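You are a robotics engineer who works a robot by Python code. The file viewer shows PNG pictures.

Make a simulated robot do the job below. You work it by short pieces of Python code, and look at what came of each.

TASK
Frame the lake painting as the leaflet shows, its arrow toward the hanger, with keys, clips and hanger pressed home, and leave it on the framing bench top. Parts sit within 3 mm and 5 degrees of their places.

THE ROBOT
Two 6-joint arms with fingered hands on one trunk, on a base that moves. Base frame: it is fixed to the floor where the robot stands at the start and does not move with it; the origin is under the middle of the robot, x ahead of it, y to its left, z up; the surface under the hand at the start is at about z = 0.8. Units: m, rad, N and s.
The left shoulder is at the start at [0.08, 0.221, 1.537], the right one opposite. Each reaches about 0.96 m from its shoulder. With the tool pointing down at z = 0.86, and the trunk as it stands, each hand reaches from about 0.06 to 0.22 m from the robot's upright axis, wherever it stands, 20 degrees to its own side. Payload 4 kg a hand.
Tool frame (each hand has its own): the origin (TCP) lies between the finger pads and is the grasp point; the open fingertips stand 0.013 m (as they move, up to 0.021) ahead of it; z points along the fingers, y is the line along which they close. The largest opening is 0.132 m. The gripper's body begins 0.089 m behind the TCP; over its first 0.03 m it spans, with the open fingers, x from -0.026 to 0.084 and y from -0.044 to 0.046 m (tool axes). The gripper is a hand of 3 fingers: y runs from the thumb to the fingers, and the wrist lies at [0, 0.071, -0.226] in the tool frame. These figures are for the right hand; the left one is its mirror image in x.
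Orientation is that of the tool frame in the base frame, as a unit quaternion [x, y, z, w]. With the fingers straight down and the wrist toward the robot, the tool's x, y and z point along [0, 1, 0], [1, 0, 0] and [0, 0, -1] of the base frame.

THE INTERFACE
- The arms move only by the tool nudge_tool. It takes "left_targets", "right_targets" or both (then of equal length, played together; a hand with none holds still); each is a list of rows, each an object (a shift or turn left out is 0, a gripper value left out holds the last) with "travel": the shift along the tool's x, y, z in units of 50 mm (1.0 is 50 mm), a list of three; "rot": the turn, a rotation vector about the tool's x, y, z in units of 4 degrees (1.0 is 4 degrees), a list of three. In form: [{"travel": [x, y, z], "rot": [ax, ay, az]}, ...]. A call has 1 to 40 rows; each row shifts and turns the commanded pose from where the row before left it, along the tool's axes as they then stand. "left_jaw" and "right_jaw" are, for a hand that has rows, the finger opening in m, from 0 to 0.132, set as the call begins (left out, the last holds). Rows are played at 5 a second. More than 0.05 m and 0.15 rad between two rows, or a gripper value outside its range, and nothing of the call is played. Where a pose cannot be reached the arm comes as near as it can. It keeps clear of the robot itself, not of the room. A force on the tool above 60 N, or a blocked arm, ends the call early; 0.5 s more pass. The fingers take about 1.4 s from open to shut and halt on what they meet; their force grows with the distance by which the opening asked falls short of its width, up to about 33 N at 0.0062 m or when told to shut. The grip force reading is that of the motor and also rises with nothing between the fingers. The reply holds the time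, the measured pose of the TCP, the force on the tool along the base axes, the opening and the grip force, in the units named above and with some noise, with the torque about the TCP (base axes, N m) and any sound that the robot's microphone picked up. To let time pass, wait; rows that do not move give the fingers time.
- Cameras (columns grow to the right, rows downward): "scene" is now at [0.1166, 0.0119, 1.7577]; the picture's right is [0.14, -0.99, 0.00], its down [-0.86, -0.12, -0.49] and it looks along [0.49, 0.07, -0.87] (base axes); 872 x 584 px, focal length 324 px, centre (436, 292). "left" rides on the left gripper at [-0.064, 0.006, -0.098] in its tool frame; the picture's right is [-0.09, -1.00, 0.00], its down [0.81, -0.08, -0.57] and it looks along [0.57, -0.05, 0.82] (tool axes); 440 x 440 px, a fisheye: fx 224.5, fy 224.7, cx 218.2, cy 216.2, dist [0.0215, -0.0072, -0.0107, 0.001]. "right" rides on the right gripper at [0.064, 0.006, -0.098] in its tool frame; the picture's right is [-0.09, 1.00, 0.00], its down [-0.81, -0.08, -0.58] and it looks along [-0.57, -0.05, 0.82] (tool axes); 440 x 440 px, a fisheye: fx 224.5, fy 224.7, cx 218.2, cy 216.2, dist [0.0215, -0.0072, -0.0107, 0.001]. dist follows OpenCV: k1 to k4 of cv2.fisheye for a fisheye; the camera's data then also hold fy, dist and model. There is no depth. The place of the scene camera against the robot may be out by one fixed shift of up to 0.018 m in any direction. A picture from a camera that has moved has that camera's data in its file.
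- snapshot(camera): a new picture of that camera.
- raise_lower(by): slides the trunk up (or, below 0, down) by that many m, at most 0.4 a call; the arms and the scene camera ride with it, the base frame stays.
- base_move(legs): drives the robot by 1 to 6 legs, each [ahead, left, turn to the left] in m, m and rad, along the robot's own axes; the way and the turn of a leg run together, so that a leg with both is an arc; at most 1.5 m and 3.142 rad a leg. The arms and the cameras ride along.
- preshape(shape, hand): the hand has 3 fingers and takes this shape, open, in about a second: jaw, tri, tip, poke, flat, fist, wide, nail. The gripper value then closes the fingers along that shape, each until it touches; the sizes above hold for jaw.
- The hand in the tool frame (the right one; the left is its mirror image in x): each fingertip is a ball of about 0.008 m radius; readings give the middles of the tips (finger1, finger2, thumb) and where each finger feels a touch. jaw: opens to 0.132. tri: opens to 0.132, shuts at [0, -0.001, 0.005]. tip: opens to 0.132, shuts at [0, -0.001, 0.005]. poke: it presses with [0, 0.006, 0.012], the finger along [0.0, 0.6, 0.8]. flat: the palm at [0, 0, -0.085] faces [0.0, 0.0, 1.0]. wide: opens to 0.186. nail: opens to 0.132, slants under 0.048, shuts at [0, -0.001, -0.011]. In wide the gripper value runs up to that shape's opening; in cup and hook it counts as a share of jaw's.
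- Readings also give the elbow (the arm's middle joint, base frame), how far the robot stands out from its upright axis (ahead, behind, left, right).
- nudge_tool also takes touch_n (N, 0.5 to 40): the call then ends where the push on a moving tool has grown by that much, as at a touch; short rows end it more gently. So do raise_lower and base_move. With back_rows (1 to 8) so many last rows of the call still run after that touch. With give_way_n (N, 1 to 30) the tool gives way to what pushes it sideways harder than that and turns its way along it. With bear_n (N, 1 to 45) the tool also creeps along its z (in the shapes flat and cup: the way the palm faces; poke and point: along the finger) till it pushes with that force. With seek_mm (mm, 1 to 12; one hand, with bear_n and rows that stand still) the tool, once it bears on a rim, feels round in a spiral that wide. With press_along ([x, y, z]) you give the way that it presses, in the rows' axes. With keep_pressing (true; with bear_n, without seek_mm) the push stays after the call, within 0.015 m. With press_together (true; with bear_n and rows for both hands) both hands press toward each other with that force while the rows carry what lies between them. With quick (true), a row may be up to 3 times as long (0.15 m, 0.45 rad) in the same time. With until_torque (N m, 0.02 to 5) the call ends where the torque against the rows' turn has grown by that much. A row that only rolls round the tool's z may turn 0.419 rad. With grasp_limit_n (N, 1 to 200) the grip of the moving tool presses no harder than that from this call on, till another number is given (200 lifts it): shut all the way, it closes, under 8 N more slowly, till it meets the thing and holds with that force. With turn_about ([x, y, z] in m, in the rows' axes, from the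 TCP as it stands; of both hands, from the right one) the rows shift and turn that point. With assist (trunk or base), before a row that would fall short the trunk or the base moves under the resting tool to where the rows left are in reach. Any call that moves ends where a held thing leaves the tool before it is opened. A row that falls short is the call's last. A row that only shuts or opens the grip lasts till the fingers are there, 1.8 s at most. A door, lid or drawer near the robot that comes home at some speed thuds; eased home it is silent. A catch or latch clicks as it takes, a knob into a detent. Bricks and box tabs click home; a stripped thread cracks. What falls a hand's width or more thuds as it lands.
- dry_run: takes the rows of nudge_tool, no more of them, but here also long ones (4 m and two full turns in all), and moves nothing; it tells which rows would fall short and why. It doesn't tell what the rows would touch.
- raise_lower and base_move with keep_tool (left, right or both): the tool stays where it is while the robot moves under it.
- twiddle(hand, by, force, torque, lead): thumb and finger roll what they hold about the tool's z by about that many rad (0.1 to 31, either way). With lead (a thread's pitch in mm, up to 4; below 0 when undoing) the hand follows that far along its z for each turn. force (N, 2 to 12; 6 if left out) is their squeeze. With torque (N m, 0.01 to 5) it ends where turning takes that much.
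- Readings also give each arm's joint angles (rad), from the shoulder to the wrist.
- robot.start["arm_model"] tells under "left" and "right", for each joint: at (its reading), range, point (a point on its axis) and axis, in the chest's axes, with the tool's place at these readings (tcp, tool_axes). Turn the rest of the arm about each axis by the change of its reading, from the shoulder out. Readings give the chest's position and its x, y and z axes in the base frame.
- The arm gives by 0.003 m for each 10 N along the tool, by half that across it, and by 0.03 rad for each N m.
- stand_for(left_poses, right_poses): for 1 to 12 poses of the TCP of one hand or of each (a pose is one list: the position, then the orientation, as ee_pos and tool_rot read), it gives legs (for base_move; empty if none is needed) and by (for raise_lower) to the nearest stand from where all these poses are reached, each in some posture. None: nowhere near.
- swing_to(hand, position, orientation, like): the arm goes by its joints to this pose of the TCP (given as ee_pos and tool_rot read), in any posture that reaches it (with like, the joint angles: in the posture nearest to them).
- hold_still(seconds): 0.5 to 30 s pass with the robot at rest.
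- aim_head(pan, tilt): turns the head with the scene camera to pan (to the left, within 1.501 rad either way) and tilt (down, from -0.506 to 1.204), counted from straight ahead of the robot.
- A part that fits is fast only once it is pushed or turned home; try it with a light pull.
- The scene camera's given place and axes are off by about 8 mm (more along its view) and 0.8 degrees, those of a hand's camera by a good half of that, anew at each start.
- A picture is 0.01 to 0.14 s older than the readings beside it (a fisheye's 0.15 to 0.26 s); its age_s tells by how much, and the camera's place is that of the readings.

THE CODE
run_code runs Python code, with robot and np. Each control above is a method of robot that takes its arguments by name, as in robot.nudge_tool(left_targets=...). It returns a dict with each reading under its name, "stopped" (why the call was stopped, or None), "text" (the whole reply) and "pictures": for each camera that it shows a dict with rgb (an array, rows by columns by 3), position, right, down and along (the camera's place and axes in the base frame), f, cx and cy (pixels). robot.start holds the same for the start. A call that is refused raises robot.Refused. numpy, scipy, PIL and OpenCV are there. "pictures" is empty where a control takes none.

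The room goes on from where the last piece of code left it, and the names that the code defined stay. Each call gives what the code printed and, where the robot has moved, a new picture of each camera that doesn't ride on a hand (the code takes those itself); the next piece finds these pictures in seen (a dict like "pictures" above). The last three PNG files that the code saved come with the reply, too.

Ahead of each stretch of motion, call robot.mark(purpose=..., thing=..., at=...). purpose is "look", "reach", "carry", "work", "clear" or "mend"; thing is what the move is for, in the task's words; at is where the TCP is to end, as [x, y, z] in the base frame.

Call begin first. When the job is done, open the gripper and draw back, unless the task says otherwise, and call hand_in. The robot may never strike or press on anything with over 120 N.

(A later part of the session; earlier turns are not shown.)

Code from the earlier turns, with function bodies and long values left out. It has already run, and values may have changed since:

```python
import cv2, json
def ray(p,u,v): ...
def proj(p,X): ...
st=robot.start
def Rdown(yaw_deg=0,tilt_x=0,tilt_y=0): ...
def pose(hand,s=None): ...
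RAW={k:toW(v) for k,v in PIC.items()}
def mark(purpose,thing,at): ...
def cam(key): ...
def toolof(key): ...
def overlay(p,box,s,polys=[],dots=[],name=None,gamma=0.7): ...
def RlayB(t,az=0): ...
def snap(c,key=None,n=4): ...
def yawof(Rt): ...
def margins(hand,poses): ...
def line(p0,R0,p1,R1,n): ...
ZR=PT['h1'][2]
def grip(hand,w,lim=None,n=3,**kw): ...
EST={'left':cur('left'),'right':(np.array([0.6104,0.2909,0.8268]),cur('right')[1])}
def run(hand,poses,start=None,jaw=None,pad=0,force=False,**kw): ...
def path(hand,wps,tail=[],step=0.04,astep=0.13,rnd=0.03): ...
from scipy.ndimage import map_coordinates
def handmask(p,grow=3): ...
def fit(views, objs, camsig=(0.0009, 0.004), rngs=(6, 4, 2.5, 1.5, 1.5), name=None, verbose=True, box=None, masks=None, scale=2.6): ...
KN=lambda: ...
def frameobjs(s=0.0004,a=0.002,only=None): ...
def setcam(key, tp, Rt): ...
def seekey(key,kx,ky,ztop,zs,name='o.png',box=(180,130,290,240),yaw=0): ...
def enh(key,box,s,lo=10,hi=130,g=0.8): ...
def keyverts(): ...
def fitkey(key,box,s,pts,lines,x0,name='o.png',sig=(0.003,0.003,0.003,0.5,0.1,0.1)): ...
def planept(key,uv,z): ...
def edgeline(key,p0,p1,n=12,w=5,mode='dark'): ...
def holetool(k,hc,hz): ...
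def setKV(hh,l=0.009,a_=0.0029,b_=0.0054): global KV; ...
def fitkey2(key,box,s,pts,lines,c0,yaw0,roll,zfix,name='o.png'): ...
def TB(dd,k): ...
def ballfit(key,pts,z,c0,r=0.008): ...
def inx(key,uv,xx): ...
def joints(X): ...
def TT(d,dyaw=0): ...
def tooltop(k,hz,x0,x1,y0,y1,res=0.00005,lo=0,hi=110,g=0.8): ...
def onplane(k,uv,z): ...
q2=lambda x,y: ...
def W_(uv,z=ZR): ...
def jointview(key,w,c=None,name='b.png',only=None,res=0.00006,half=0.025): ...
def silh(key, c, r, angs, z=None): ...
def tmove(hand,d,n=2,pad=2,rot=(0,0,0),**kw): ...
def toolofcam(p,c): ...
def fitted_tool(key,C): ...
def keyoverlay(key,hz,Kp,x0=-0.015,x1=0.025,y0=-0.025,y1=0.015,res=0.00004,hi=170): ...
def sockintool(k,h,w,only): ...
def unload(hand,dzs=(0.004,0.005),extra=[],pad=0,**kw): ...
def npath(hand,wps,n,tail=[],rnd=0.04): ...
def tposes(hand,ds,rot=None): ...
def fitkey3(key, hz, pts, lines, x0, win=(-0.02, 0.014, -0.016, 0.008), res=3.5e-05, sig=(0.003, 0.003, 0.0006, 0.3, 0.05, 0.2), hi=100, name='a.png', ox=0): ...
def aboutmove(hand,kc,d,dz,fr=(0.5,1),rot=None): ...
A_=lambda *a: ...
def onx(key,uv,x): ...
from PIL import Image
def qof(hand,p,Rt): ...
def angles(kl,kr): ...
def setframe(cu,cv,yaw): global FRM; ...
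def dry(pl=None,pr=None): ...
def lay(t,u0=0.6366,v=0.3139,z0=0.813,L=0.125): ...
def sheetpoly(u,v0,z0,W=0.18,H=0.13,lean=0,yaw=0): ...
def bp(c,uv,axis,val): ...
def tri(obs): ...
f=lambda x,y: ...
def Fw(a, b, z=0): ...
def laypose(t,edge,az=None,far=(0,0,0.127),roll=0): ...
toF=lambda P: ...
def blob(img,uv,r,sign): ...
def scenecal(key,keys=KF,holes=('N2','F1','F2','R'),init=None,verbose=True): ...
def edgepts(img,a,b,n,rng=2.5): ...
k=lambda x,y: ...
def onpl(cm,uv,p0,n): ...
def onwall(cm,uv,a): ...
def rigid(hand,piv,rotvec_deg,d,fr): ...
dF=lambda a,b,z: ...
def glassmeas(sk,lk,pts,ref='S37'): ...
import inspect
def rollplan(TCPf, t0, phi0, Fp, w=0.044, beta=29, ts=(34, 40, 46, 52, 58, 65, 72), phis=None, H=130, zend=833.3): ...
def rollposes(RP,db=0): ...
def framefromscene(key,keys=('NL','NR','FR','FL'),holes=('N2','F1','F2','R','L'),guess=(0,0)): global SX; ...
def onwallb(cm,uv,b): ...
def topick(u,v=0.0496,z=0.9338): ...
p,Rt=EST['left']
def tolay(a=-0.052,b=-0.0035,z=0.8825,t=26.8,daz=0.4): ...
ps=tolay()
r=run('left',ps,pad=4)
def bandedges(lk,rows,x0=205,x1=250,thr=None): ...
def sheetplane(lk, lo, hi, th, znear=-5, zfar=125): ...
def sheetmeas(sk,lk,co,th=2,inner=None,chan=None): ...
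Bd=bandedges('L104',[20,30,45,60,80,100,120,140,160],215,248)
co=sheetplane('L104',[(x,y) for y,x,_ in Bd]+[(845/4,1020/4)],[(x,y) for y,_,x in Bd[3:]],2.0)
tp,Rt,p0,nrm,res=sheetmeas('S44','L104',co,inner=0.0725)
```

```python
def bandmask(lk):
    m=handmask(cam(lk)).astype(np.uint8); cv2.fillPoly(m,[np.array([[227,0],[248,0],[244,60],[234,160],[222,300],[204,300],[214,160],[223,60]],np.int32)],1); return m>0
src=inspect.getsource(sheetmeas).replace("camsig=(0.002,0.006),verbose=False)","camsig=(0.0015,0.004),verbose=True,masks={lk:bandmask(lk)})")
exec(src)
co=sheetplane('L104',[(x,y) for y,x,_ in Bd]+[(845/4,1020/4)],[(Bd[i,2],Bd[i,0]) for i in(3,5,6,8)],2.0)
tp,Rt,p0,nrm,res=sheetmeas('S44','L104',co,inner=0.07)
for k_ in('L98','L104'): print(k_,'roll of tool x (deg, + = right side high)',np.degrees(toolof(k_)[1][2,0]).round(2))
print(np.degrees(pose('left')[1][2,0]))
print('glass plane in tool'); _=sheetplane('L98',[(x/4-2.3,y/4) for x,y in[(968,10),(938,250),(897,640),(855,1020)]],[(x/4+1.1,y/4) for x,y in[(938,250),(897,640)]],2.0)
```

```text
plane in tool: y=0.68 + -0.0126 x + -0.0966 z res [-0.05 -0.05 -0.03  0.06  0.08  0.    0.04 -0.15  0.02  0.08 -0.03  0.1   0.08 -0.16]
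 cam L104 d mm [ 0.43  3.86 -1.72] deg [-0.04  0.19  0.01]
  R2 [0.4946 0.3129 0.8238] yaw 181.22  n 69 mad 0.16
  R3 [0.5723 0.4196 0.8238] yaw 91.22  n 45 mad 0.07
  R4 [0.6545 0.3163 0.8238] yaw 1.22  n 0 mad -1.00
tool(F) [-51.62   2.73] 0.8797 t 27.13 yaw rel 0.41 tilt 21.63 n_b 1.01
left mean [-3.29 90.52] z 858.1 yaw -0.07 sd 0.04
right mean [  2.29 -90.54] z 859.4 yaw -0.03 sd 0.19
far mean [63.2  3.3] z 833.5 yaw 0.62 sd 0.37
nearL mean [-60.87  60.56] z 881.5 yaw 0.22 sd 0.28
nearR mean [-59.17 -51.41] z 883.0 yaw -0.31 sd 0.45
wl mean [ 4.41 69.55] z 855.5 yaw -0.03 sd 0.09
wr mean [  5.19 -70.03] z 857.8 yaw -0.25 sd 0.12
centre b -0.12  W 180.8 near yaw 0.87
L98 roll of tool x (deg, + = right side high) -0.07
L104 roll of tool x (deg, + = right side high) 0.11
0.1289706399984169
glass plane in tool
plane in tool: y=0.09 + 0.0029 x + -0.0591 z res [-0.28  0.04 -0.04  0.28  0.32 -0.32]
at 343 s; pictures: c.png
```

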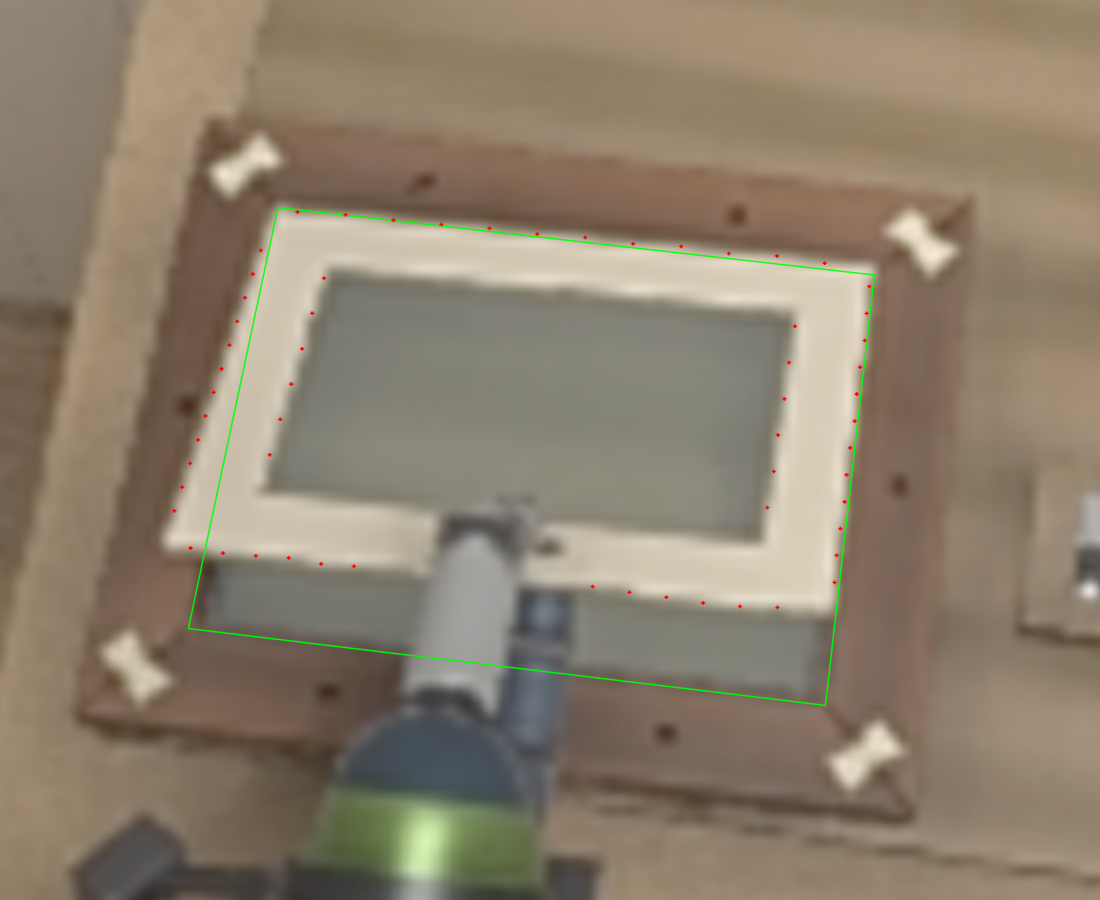

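```python
piv=Fw(0.0622,-0.0001,0.834)
rv=dF(1,0,0)*1.1+np.array([0,0,-0.5])
ps=rigid('left',piv,rv,dF(0.0003,0.0001,-0.0068),[(0.6,0.45),(1,1)])
r=run('left',ps,pad=3)
snap('left','L105',n=8); snap('scene','S45',n=10)
Bd=bandedges('L105',[20,30,45,60,80,100,120,140,160],215,248); print(Bd.round(1).T)
Image.fromarray(enh('L105',(0,0,300,300),4,5,220)).save('a.png')
def bandmask(lk):
    m=handmask(cam(lk)).astype(np.uint8); cv2.fillPoly(m,[np.array([[229,0],[243,0],[243,45],[232,160],[220,300],[206,300],[217,160],[225,60]],np.int32)],1); return m>0
Xl,cl,E=fit('L105',frameobjs(0.00001,0.00001,only=('R2','R3','R4')),camsig=(0.0015,0.004),masks={'L105':bandmask('L105')},name='b.png',box=(0,0,300,260),scale=4)
```

```text
t 343.7 stopped None rows 5 margin 0.581
  | left_touch: [[-0.0121, 0.0022, 0.0038], [0.0106, 0.0011, 0.0029], [-0.0002, -0.0003, 0.004]]
left pos [0.5217 0.3099 0.8748] yaw 179.10 z [ 0.8948  0.0242 -0.4457] F [ 0.5 -0.4  0.3] T [ 0.04  0.01 -0.03] w 0.0 g 25.3 q [-1.04 -0.42  1.37 -2.08 -1.31 -0.83]
   fused [0.5223 0.3107 0.8755] err mm [ 0.  -0.6  0.7] deg [-0.04 -0.36  0.1 ]
[[ 20.   30.   45.   60.   80.  100.  120.  140.  160. ]
 [231.2 230.4 229.  227.3 225.6 224.1 222.3 221.1 219. ]
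 [240.5 242.8 240.6 239.6 233.4 235.5 233.5 231.5 229.6]]
 cam L105 d mm [-0.57  4.78 -2.54] deg [-0.02 -0.27 -0.21]
  R2 [0.4946 0.3129 0.8238] yaw 181.22  n 66 mad 0.27
  R3 [0.5723 0.4196 0.8238] yaw 91.22  n 48 mad 0.13
  R4 [0.6545 0.3163 0.8238] yaw 1.22  n 75 mad 0.17
at 344 s; pictures: scene, a.png, b.png
```

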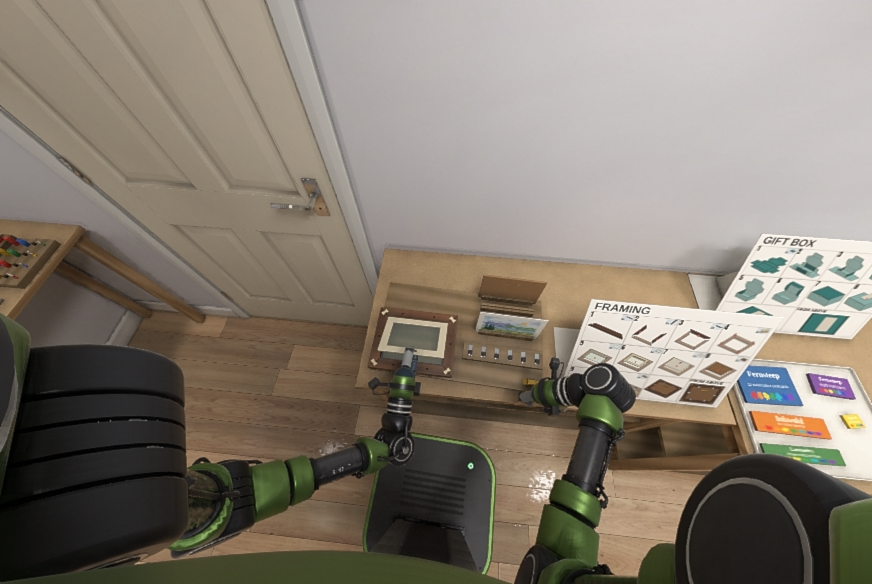

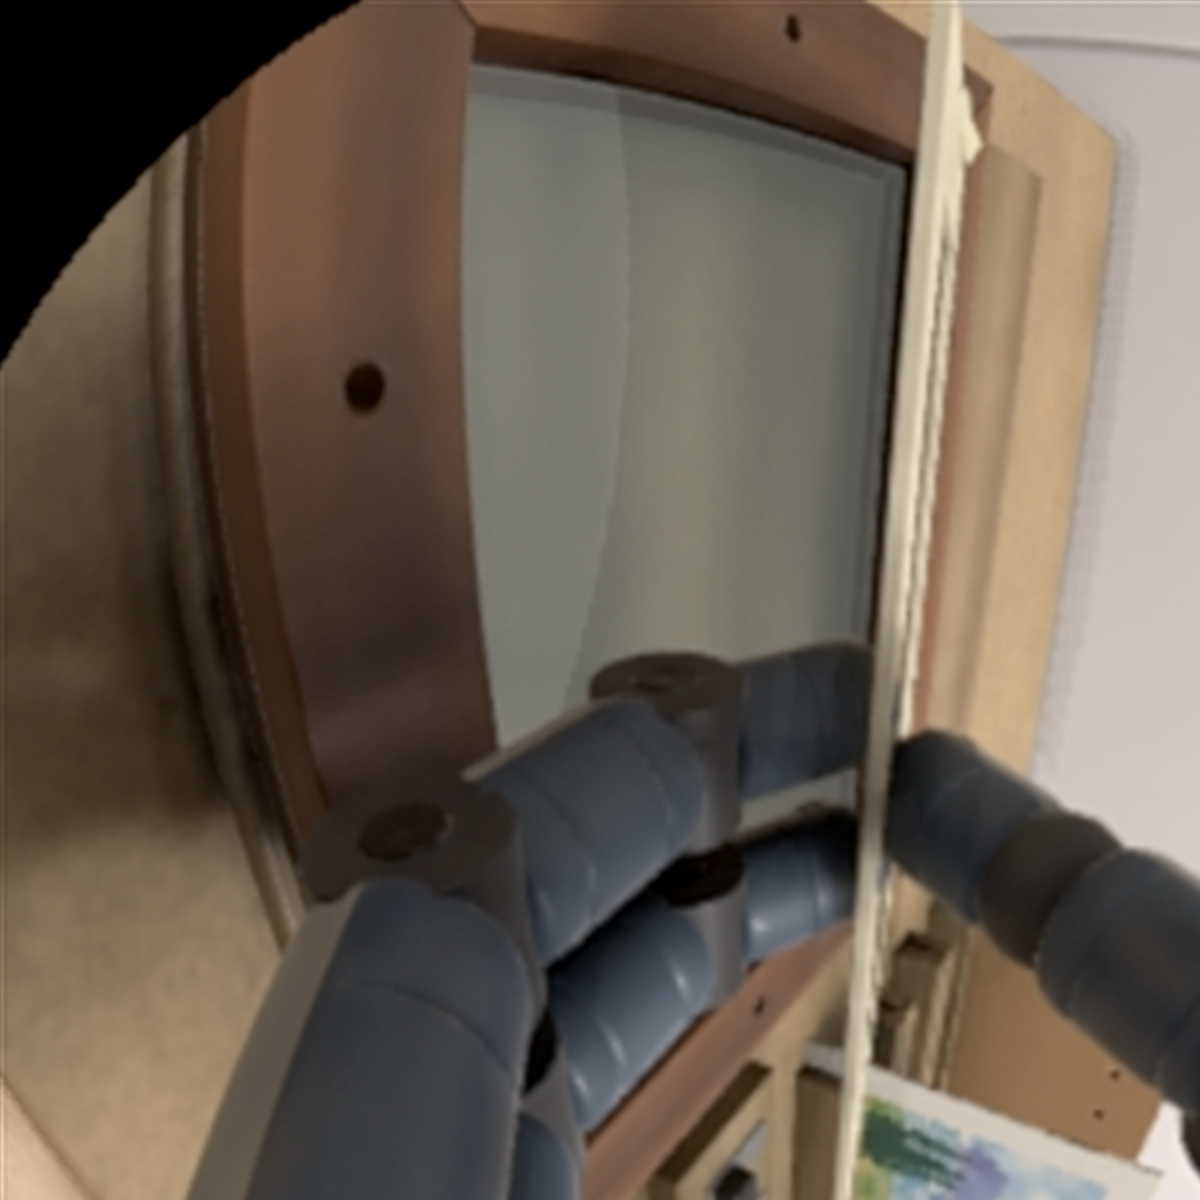

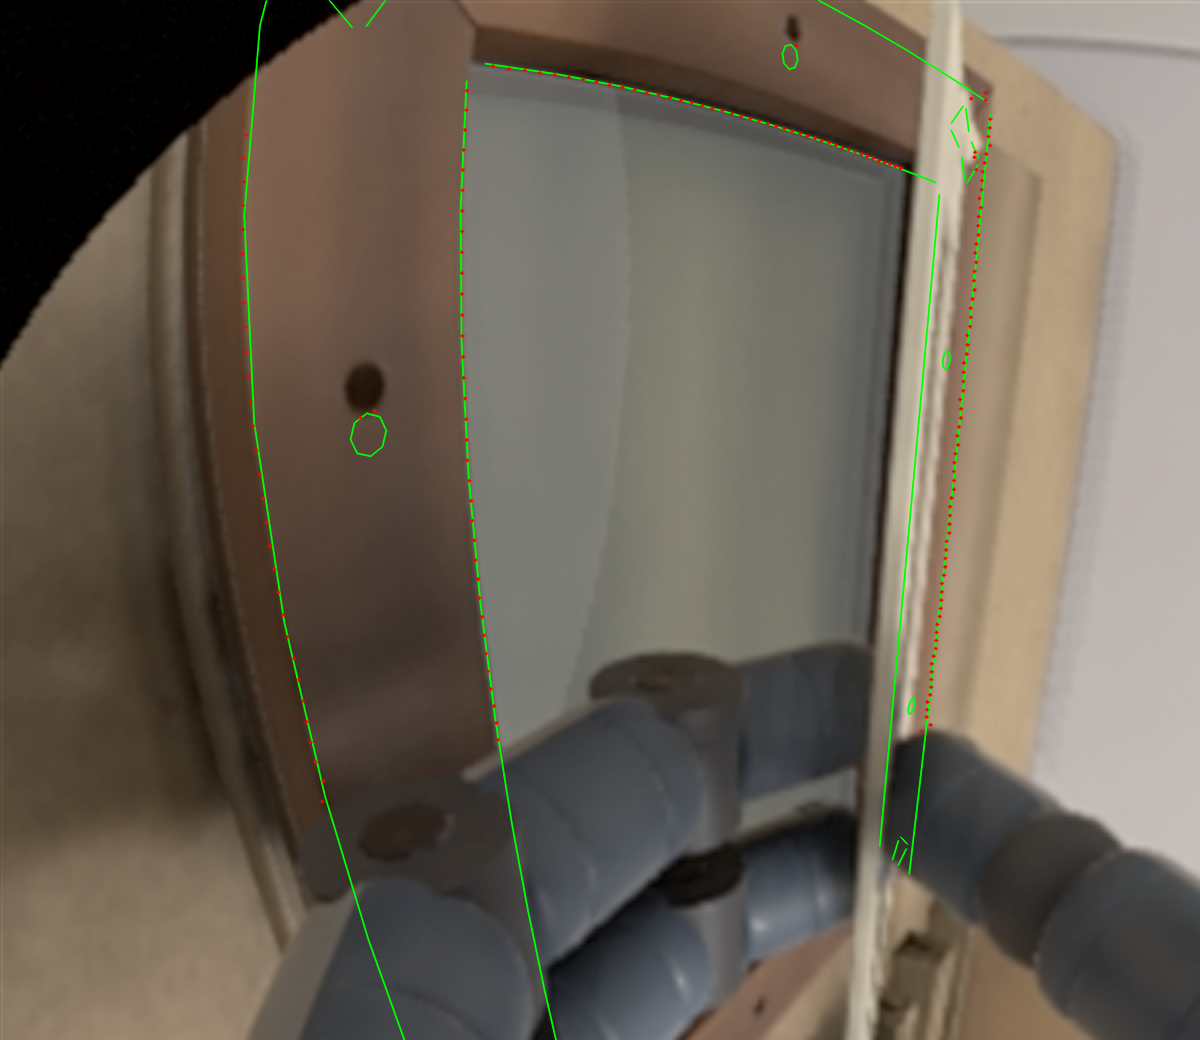

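```python
def lobjs():
    o=frameobjs(0.00001,0.00001,only=('R2','R3','R4')); o['R3']['segs']=[s for s in o['R3']['segs'] if s[0]!='inner']; o['R4']['segs']=[s for s in o['R4']['segs'] if s[0]!='inner']; return o
src2=src.replace("frameobjs(0.00001,0.00001,only=('R2','R3','R4'))","lobjs()").replace("masks={lk:bandmask(lk)}","masks={lk:bandmask(lk)},rngs=(5,3,2.9,2,1.5),name='b.png',box=(0,0,300,260),scale=4"); exec(src2)
tp,Rt,p0,nrm,res=sheetmeas('S45','L105',co,inner=0.07)
print(toF(EST['left'][0]),EST['left'][0])
```

```text
cam L105 d mm [-0.33 -0.88 -3.07] deg [-0.04 -0.37 -0.13]
  R2 [0.4946 0.3129 0.8238] yaw 181.22  n 72 mad 0.23
  R3 [0.5723 0.4196 0.8238] yaw 91.22  n 19 mad 0.09
  R4 [0.6545 0.3163 0.8238] yaw 1.22  n 81 mad 0.20
tool(F) [-51.94  -3.16] 0.8736 t 26.21 yaw rel -0.07 tilt 20.69 n_b -0.09
left mean [-2.36 89.56] z 854.3 yaw -0.4 sd 0.05
right mean [  2.09 -91.43] z 852.4 yaw -0.32 sd 0.32
far mean [62.69 -2.49] z 829.6 yaw 0.05 sd 0.38
nearL mean [-59.99  54.9 ] z 876.0 yaw 1.09 sd 0.33
nearR mean [-59.89 -57.28] z 875.8 yaw 0.3 sd 0.35
wl mean [ 5.24 68.63] z 851.4 yaw 0.03 sd 0.12
wr mean [  5.1  -70.89] z 851.3 yaw -0.09 sd 0.18
centre b -1.05  W 180.8 near yaw 0.05
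[-0.0523 -0.0023] [0.5223 0.3112 0.8748]
at 344 s; pictures: b.png, c.png
```

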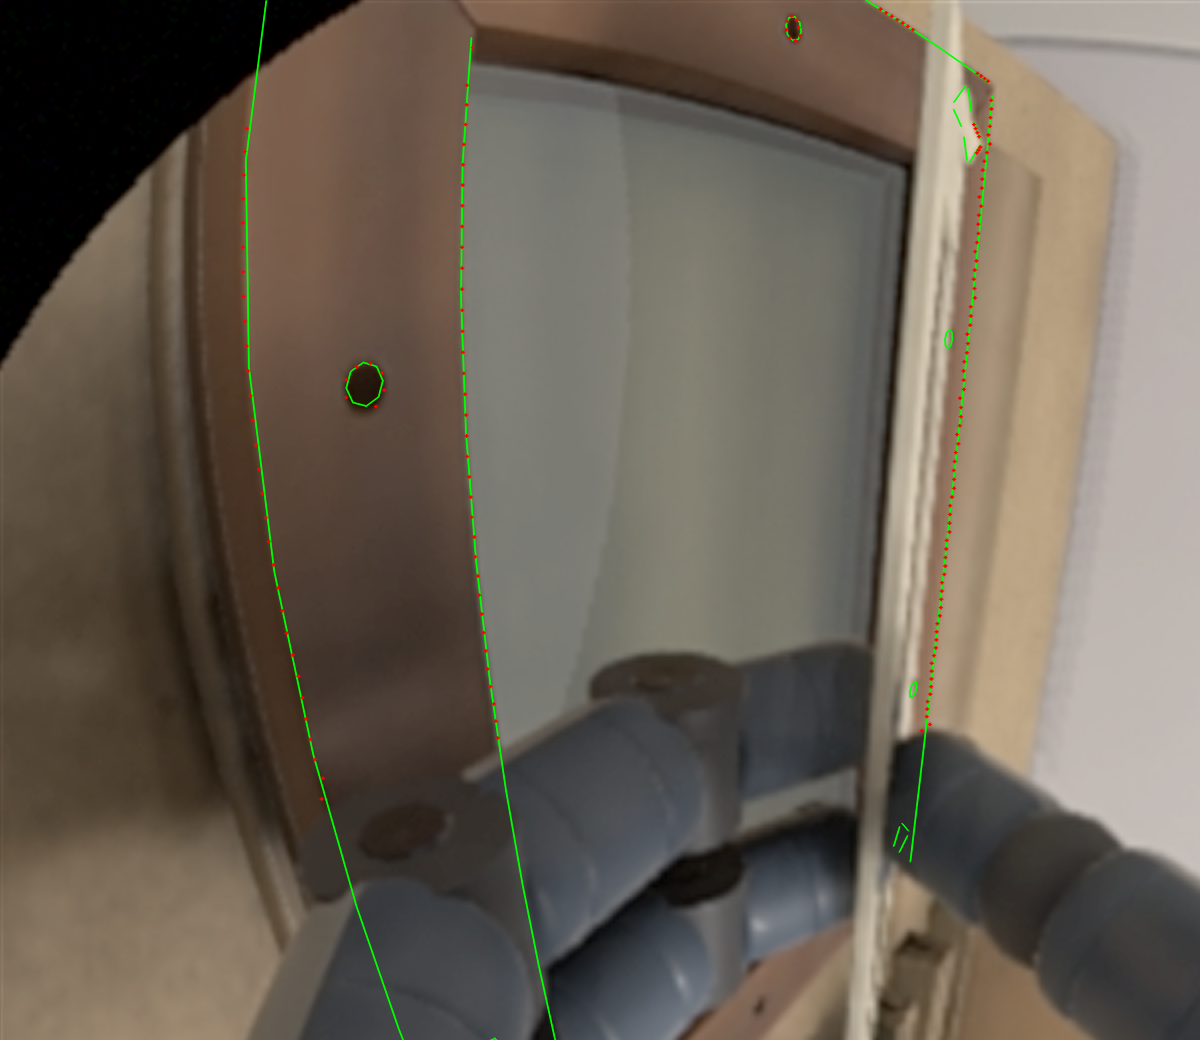

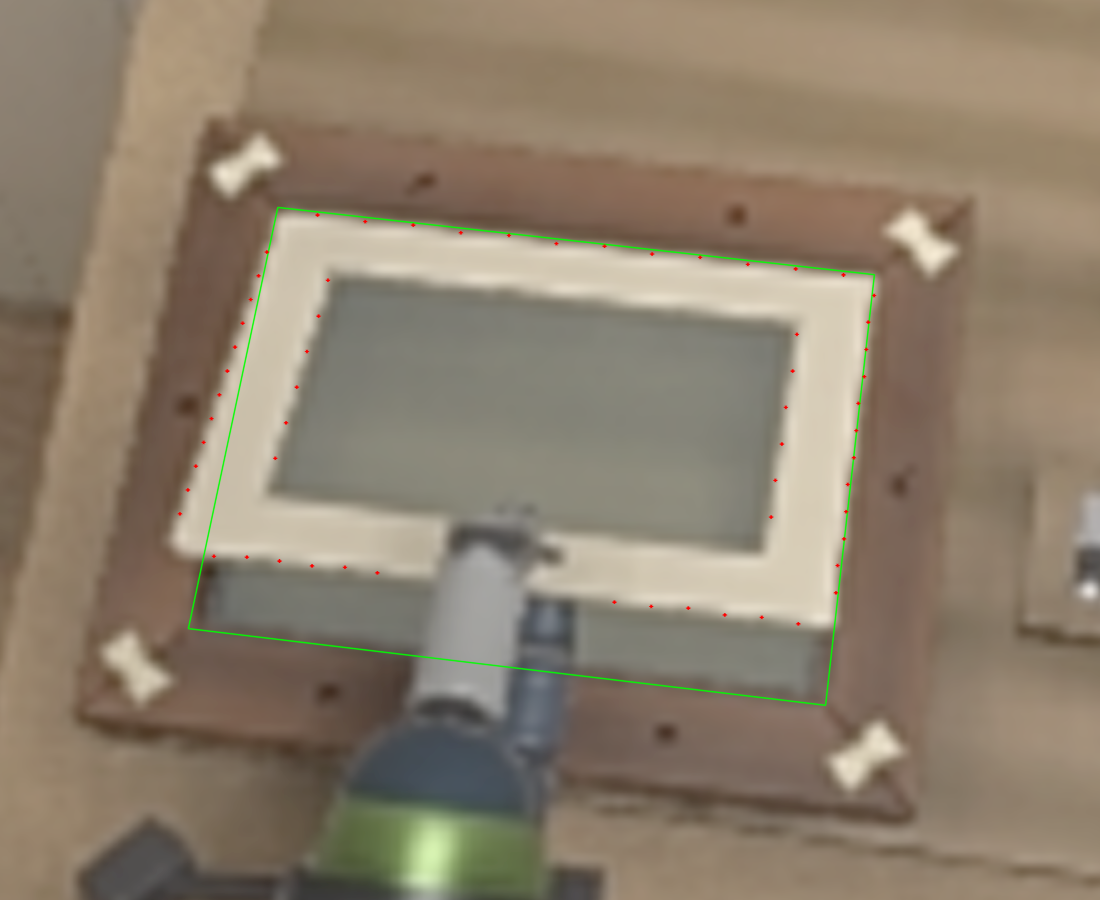

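```python
piv=Fw(0.0617,-0.0011,0.8299)
ps=rigid('left',piv,dF(0,1,0)*2.2,dF(0.0022,0.0016,-0.0139),[(0.7,0.1),(1,0.35),(1,0.7),(1,1)])
print([(a[0].round(4),np.degrees(np.arcsin(-a[1][2,2])).round(1)) for a in ps])
r=run('left',ps,pad=3)
snap('left','L106',n=8); snap('scene','S46',n=10)
Bd=bandedges('L106',[20,30,45,60,80,100,120,140,160],215,252); print(Bd.round(1).T)
Image.fromarray(enh('L106',(0,0,300,300),4,5,220)).save('a.png')
tp,Rt,p0,nrm,res=sheetmeas('S46','L106',co,inner=0.07)
```

```text
[(array([0.525 , 0.3124, 0.8765]), np.float64(28.1)), (array([0.5262, 0.3129, 0.8743]), np.float64(28.7)), (array([0.5262, 0.3129, 0.8694]), np.float64(28.7)), (array([0.5262, 0.3129, 0.8653]), np.float64(28.7))]
t 345.2 stopped None rows 7 margin 0.569
  | left_touch: [[-0.0116, 0.0021, 0.0045], [0.011, 0.0011, 0.0041], [0.0002, -0.0009, 0.0045]]
left pos [0.5255 0.3108 0.8653] yaw 179.21 z [ 0.8757  0.025  -0.4823] F [ 0.8  0.  -0.6] T [ 0.   -0.05  0.02] w 0.0 g 25.3 q [-0.99 -0.42  1.36 -2.08 -1.25 -0.83]
   fused [0.5257 0.3115 0.8653] err mm [-0.5 -1.4  0. ] deg [ 0.13  0.22 -0.01]
[[ 20.   30.   45.   60.   80.  100.  120.  140.  160. ]
 [231.2 230.2 229.1 227.6 235.1 224.4 222.5 221.3 227.6]
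 [240.7 240.9 241.4 240.1 238.4 236.4 229.5 232.5 230.4]]
 cam L106 d mm [ 0.71 -0.08 -2.37] deg [-0.11 -0.42 -0.11]
  R2 [0.4946 0.3129 0.8238] yaw 181.22  n 73 mad 0.26
  R3 [0.5723 0.4196 0.8238] yaw 91.22  n 40 mad 0.13
  R4 [0.6545 0.3163 0.8238] yaw 1.22  n 103 mad 0.22
tool(F) [-47.8   -1.68] 0.8637 t 28.62 yaw rel -0.14 tilt 23.11 n_b -0.24
left mean [ 1.78 91.12] z 842.2 yaw -0.18 sd 0.08
right mean [  6.18 -89.88] z 839.5 yaw 0.11 sd 0.27
far mean [65.74 -1.09] z 814.5 yaw 0.15 sd 0.11
nearL mean [-56.36  56.29] z 866.8 yaw 0.07 sd 0.27
nearR mean [-55.53 -55.8 ] z 866.0 yaw 0.68 sd 0.41
wl mean [ 9.37 70.13] z 838.9 yaw 0.26 sd 0.13
wr mean [  9.23 -69.34] z 838.3 yaw -0.31 sd 0.27
centre b 0.51  W 180.8 near yaw 0.42
at 345 s; pictures: scene, a.png, b.png, c.png
```

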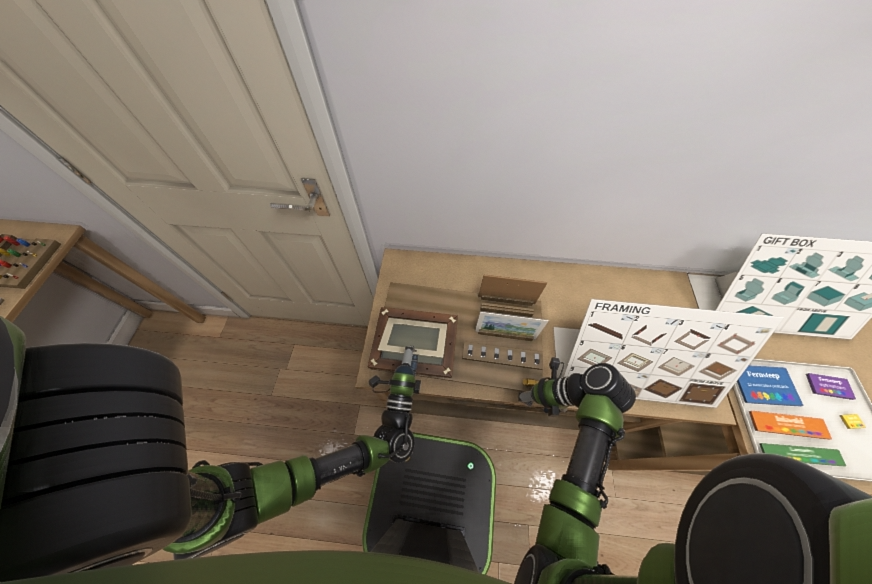

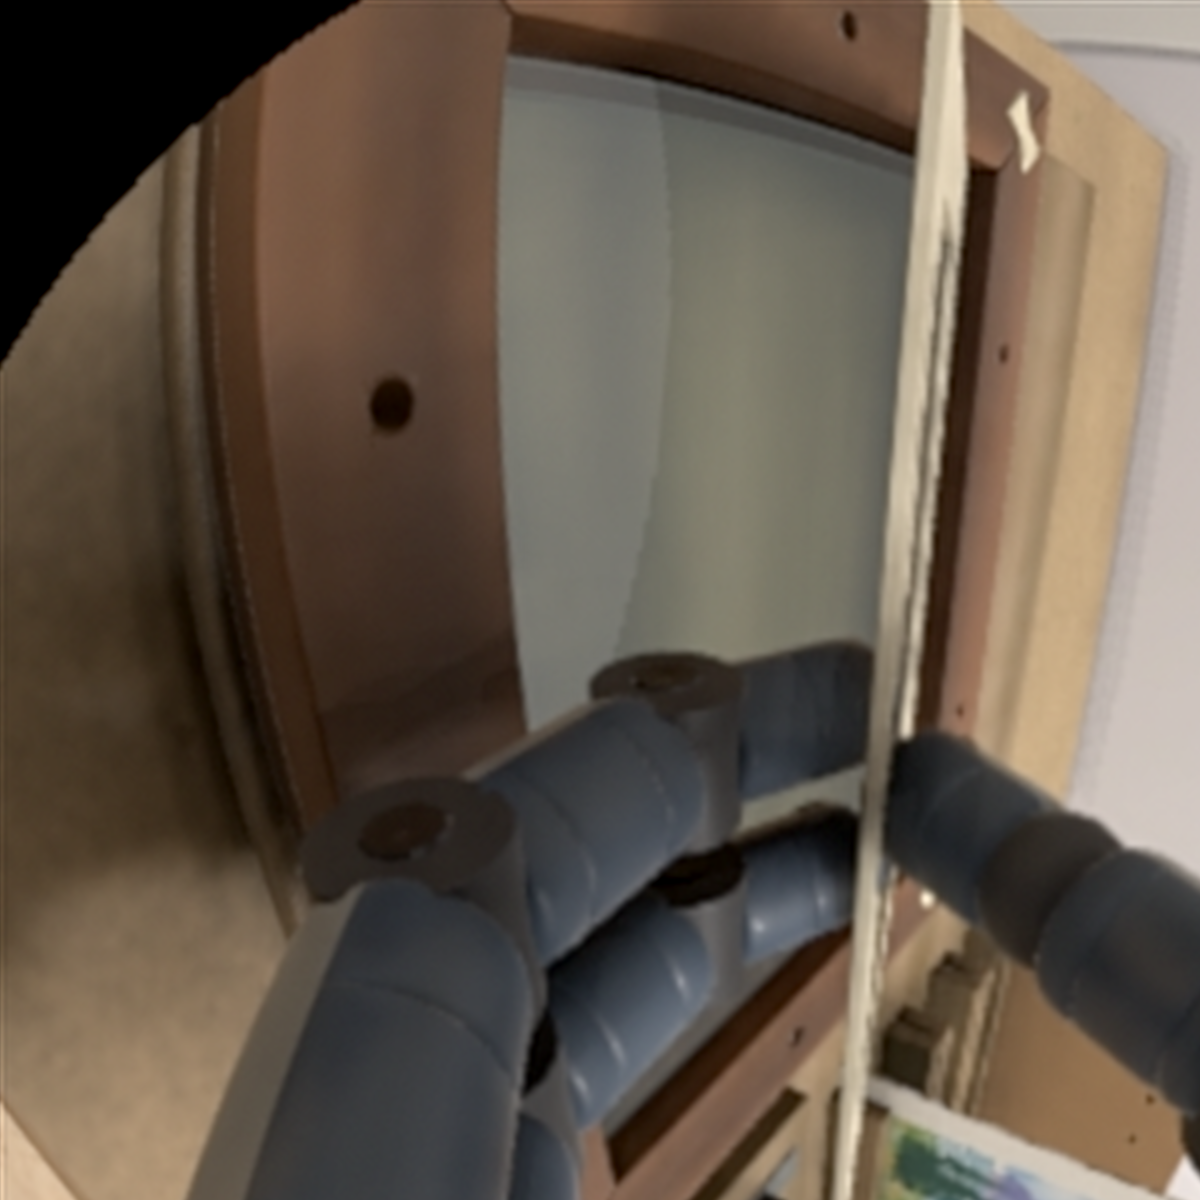

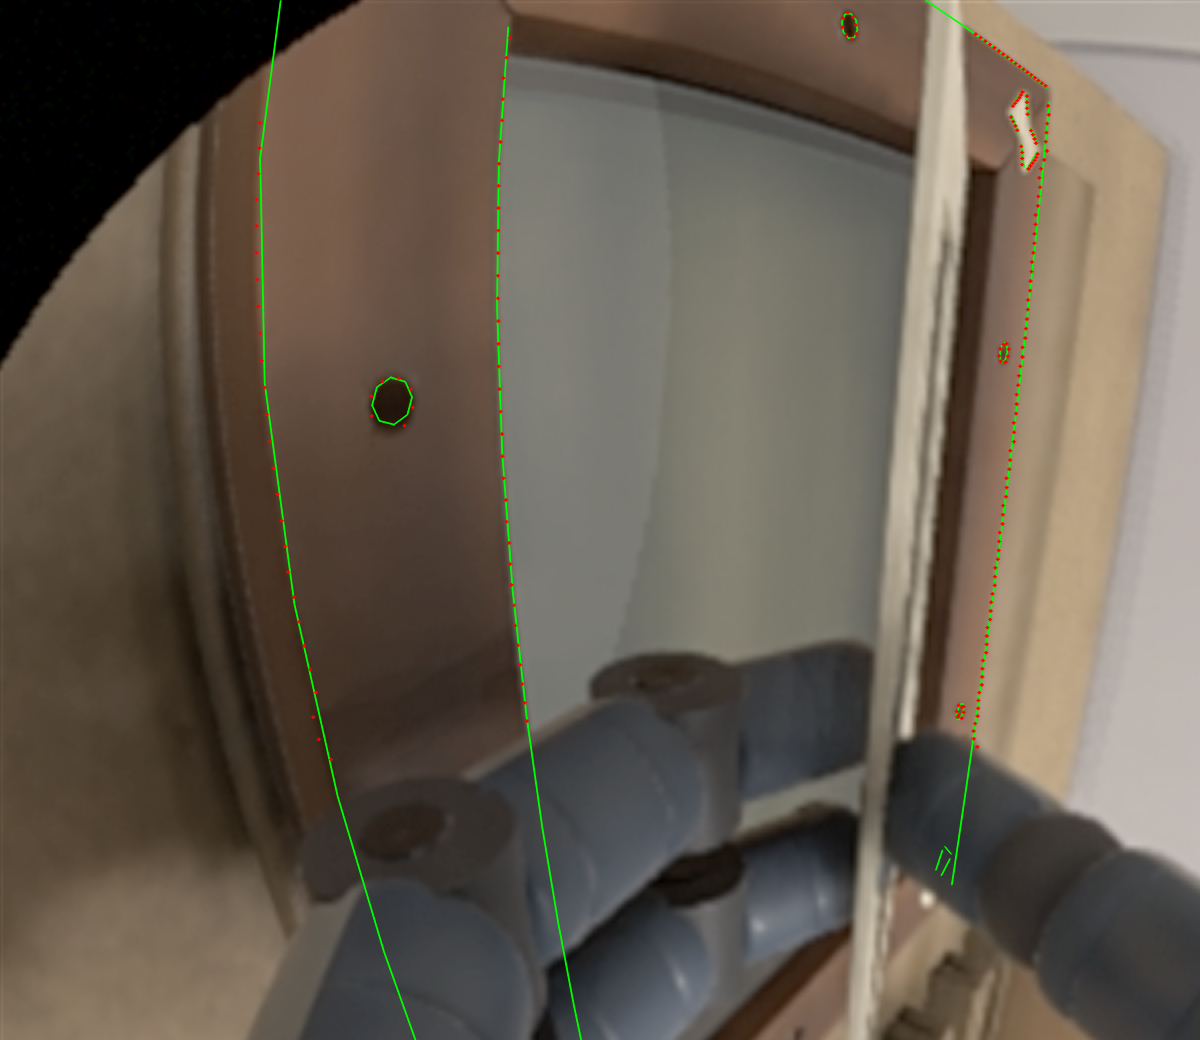

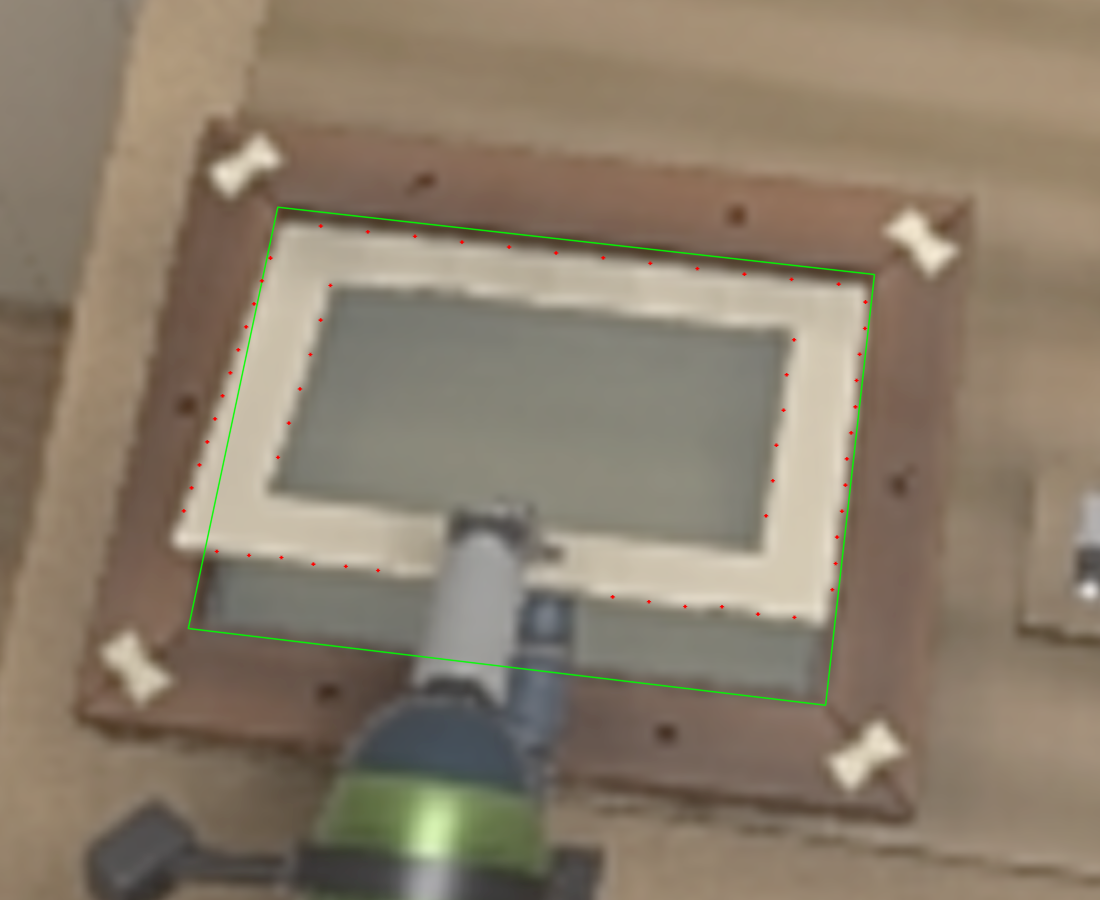

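```python
p,Rt_=EST['left']; t0=np.degrees(np.arcsin(-Rt_[2,2])); print(t0)
RP=rollplan((-47.8,863.7),t0,22.9,(64.5,815.1),ts=(35,41,47,53,59,65,72))
RP=[(da-2.0*(i+1)/len(RP),dz,t) for i,(da,dz,t) in enumerate(RP)]
ps=rollposes(RP); print(margins('left',ps))
mark('carry','mat',ps[-1][0])
r=run('left',ps,jaw=0.044,pad=3)
snap('left','L107',n=6); snap('scene','S47',n=8)
Image.fromarray(enh('L107',(0,0,440,440),3,5,220)).save('a.png')
Image.fromarray(enh('S47',(360,295,470,385),11,5,240)).save('b.png')
x=framefromscene('S47')
```

```text
28.936421553432698
d0 11.477824669047038 d* 6.456361831512103 n 6.373934552475288
t 35 phi 15.9 ball [-55.2 840.8] joint bottom 833.8 thumb gap 40.1 TCP [-42.3 868.4]
t 41 phi 15.3 ball [-56.3 839.9] joint bottom 835.4 thumb gap 37.5 TCP [-40.6 866. ]
t 47 phi 14.8 ball [-57.5 838.7] joint bottom 836.6 thumb gap 34.0 TCP [-39.2 863. ]
t 53 phi 14.2 ball [-58.9 837.2] joint bottom 837.4 thumb gap 29.4 TCP [-38.1 859.5]
t 59 phi 13.7 ball [-60.2 835.8] joint bottom 838.3 thumb gap 24.4 TCP [-37.2 855.8]
t 65 phi 13.2 ball [-61.6 834.5] joint bottom 839.1 thumb gap 18.9 TCP [-36.6 852. ]
t 72 phi 12.7 ball [-63.1 833.3] joint bottom 840.2 thumb gap 12.0 TCP [-36.2 847.6]
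(0.678, 0.29)
t 347.3 stopped None rows 10 margin 0.678
left pos [0.5358 0.3115 0.8499] yaw -179.99 z [ 0.306   0.0135 -0.9519] F [-0.2  0.  -0.1] T [0.03 0.01 0.03] w 0.044 g 0.0 q [-0.56 -0.41  1.8  -0.87 -0.65 -2.07]
   fused [0.5356 0.3122 0.8504] err mm [-0.2 -0.8  1.2] deg [ 0.06  0.08 -0.18]
S47 frame [0.5762 0.3149] yaw 0.94 skew 0.07 rms 0.34
at 347 s; pictures: scene, a.png, b.png
```

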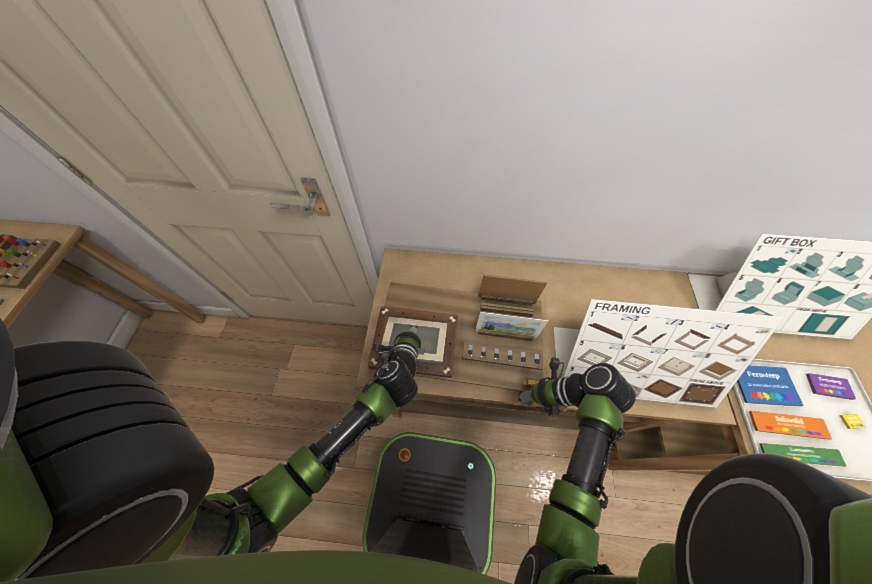

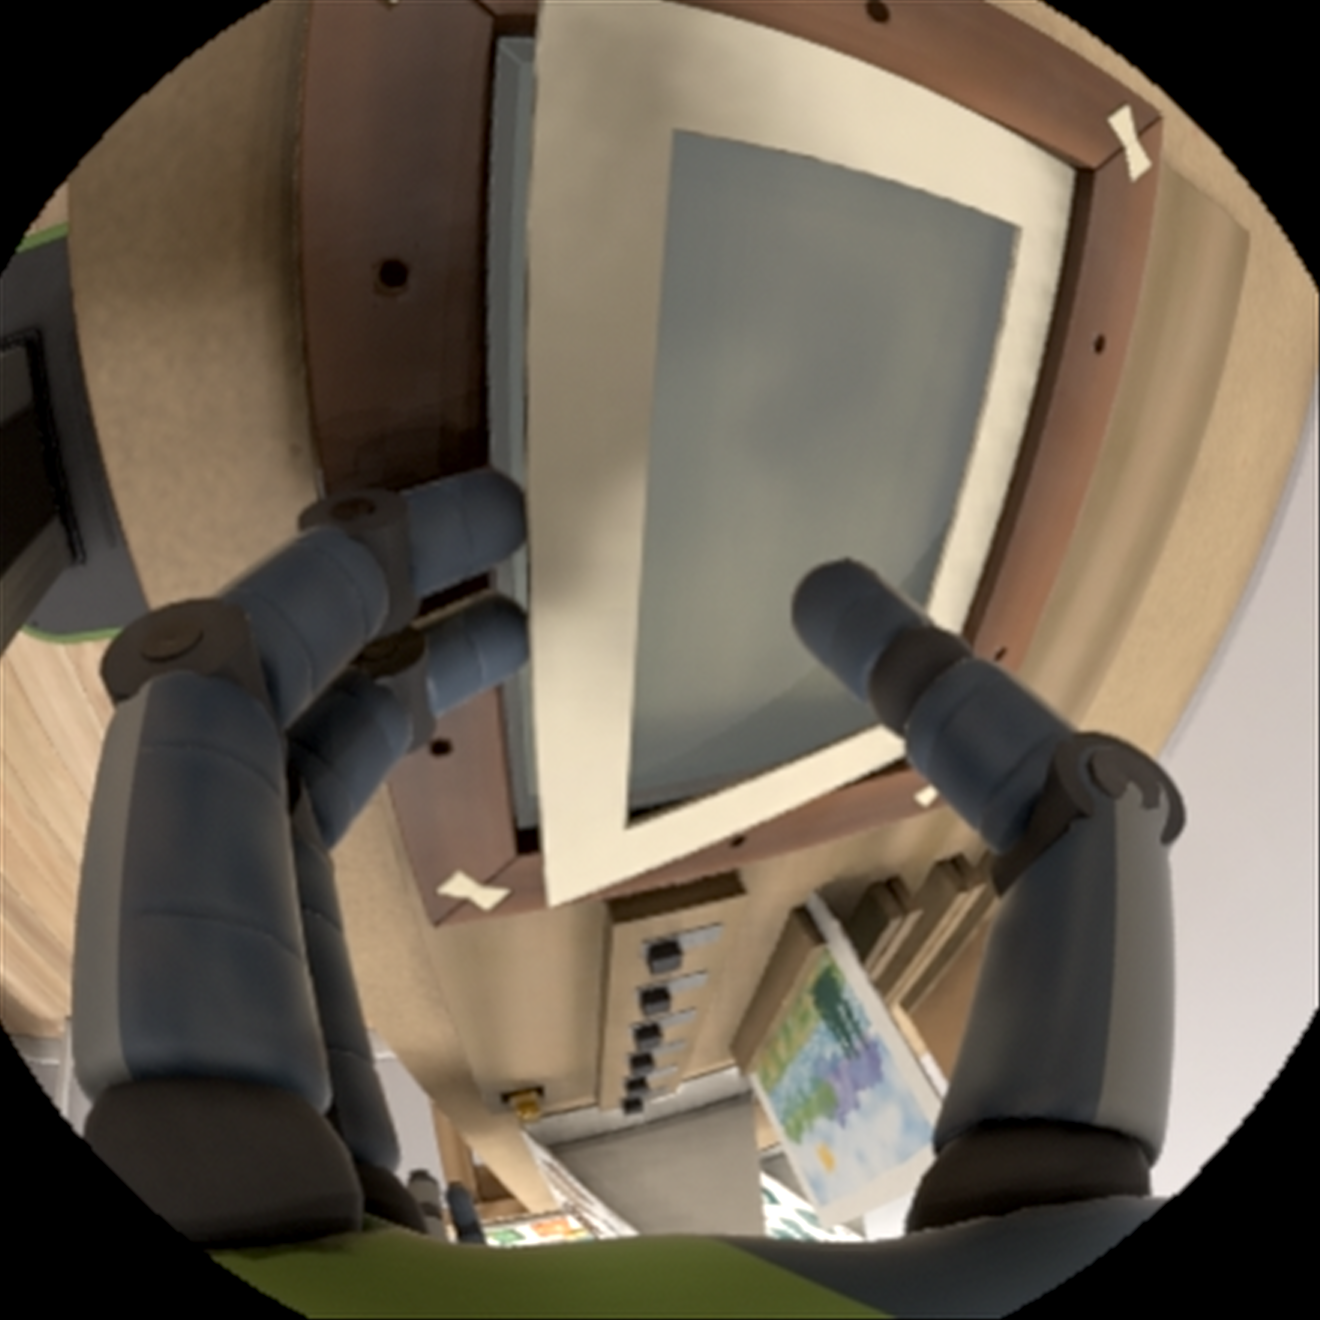

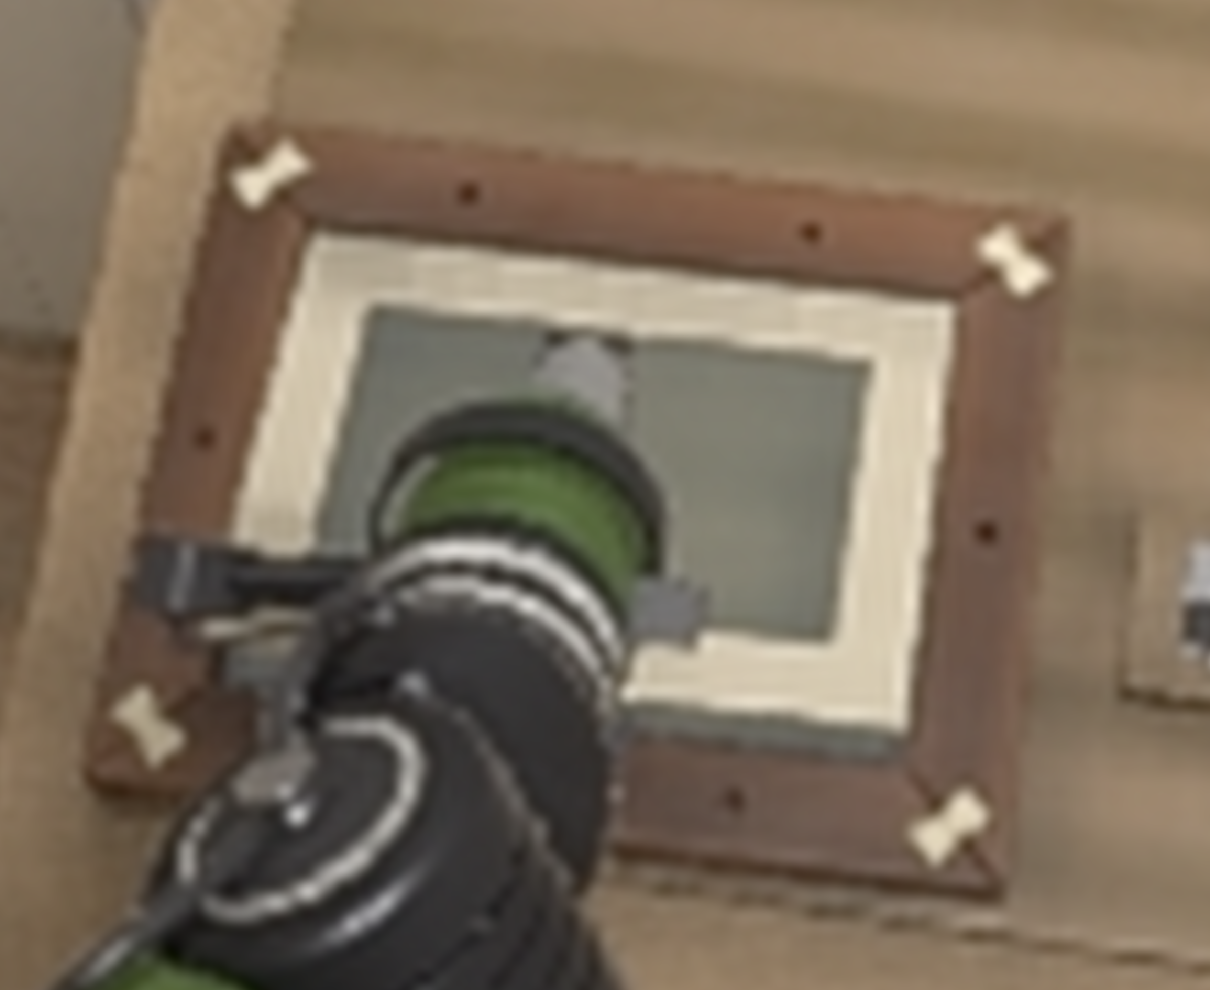

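```python
setframe(x[0],x[1],np.degrees(x[2]))
p,Rt=EST['left']
ps=[(p+dF(a*1e-3,0,z*1e-3),Rt) for a,z in((-2,-0.5),(-4,-1),(-6,-1),(-8,0),(-9,4))]
mark('clear','mat',ps[-1][0])
r=run('left',ps,pad=3)
snap('left','L108',n=6); snap('scene','S48',n=8)
Image.fromarray(enh('L108',(0,0,440,440),3,5,220)).save('a.png')
x=framefromscene('S48')
```

```text
t 349.0 stopped None rows 8 margin 0.726
left pos [0.5255 0.3107 0.8547] yaw -179.99 z [ 0.306   0.0135 -0.9519] F [-0.7  0.4 -0.6] T [ 0.01 -0.02  0.  ] w 0.044 g 0.0 q [-0.59 -0.44  1.83 -0.88 -0.67 -2.05]
   fused [0.526  0.3117 0.8548] err mm [-0.8 -1.   1.5] deg [0.03 0.06 0.05]
S48 frame [0.5763 0.3149] yaw 0.98 skew 0.08 rms 0.35
at 349 s; pictures: scene, a.png
```

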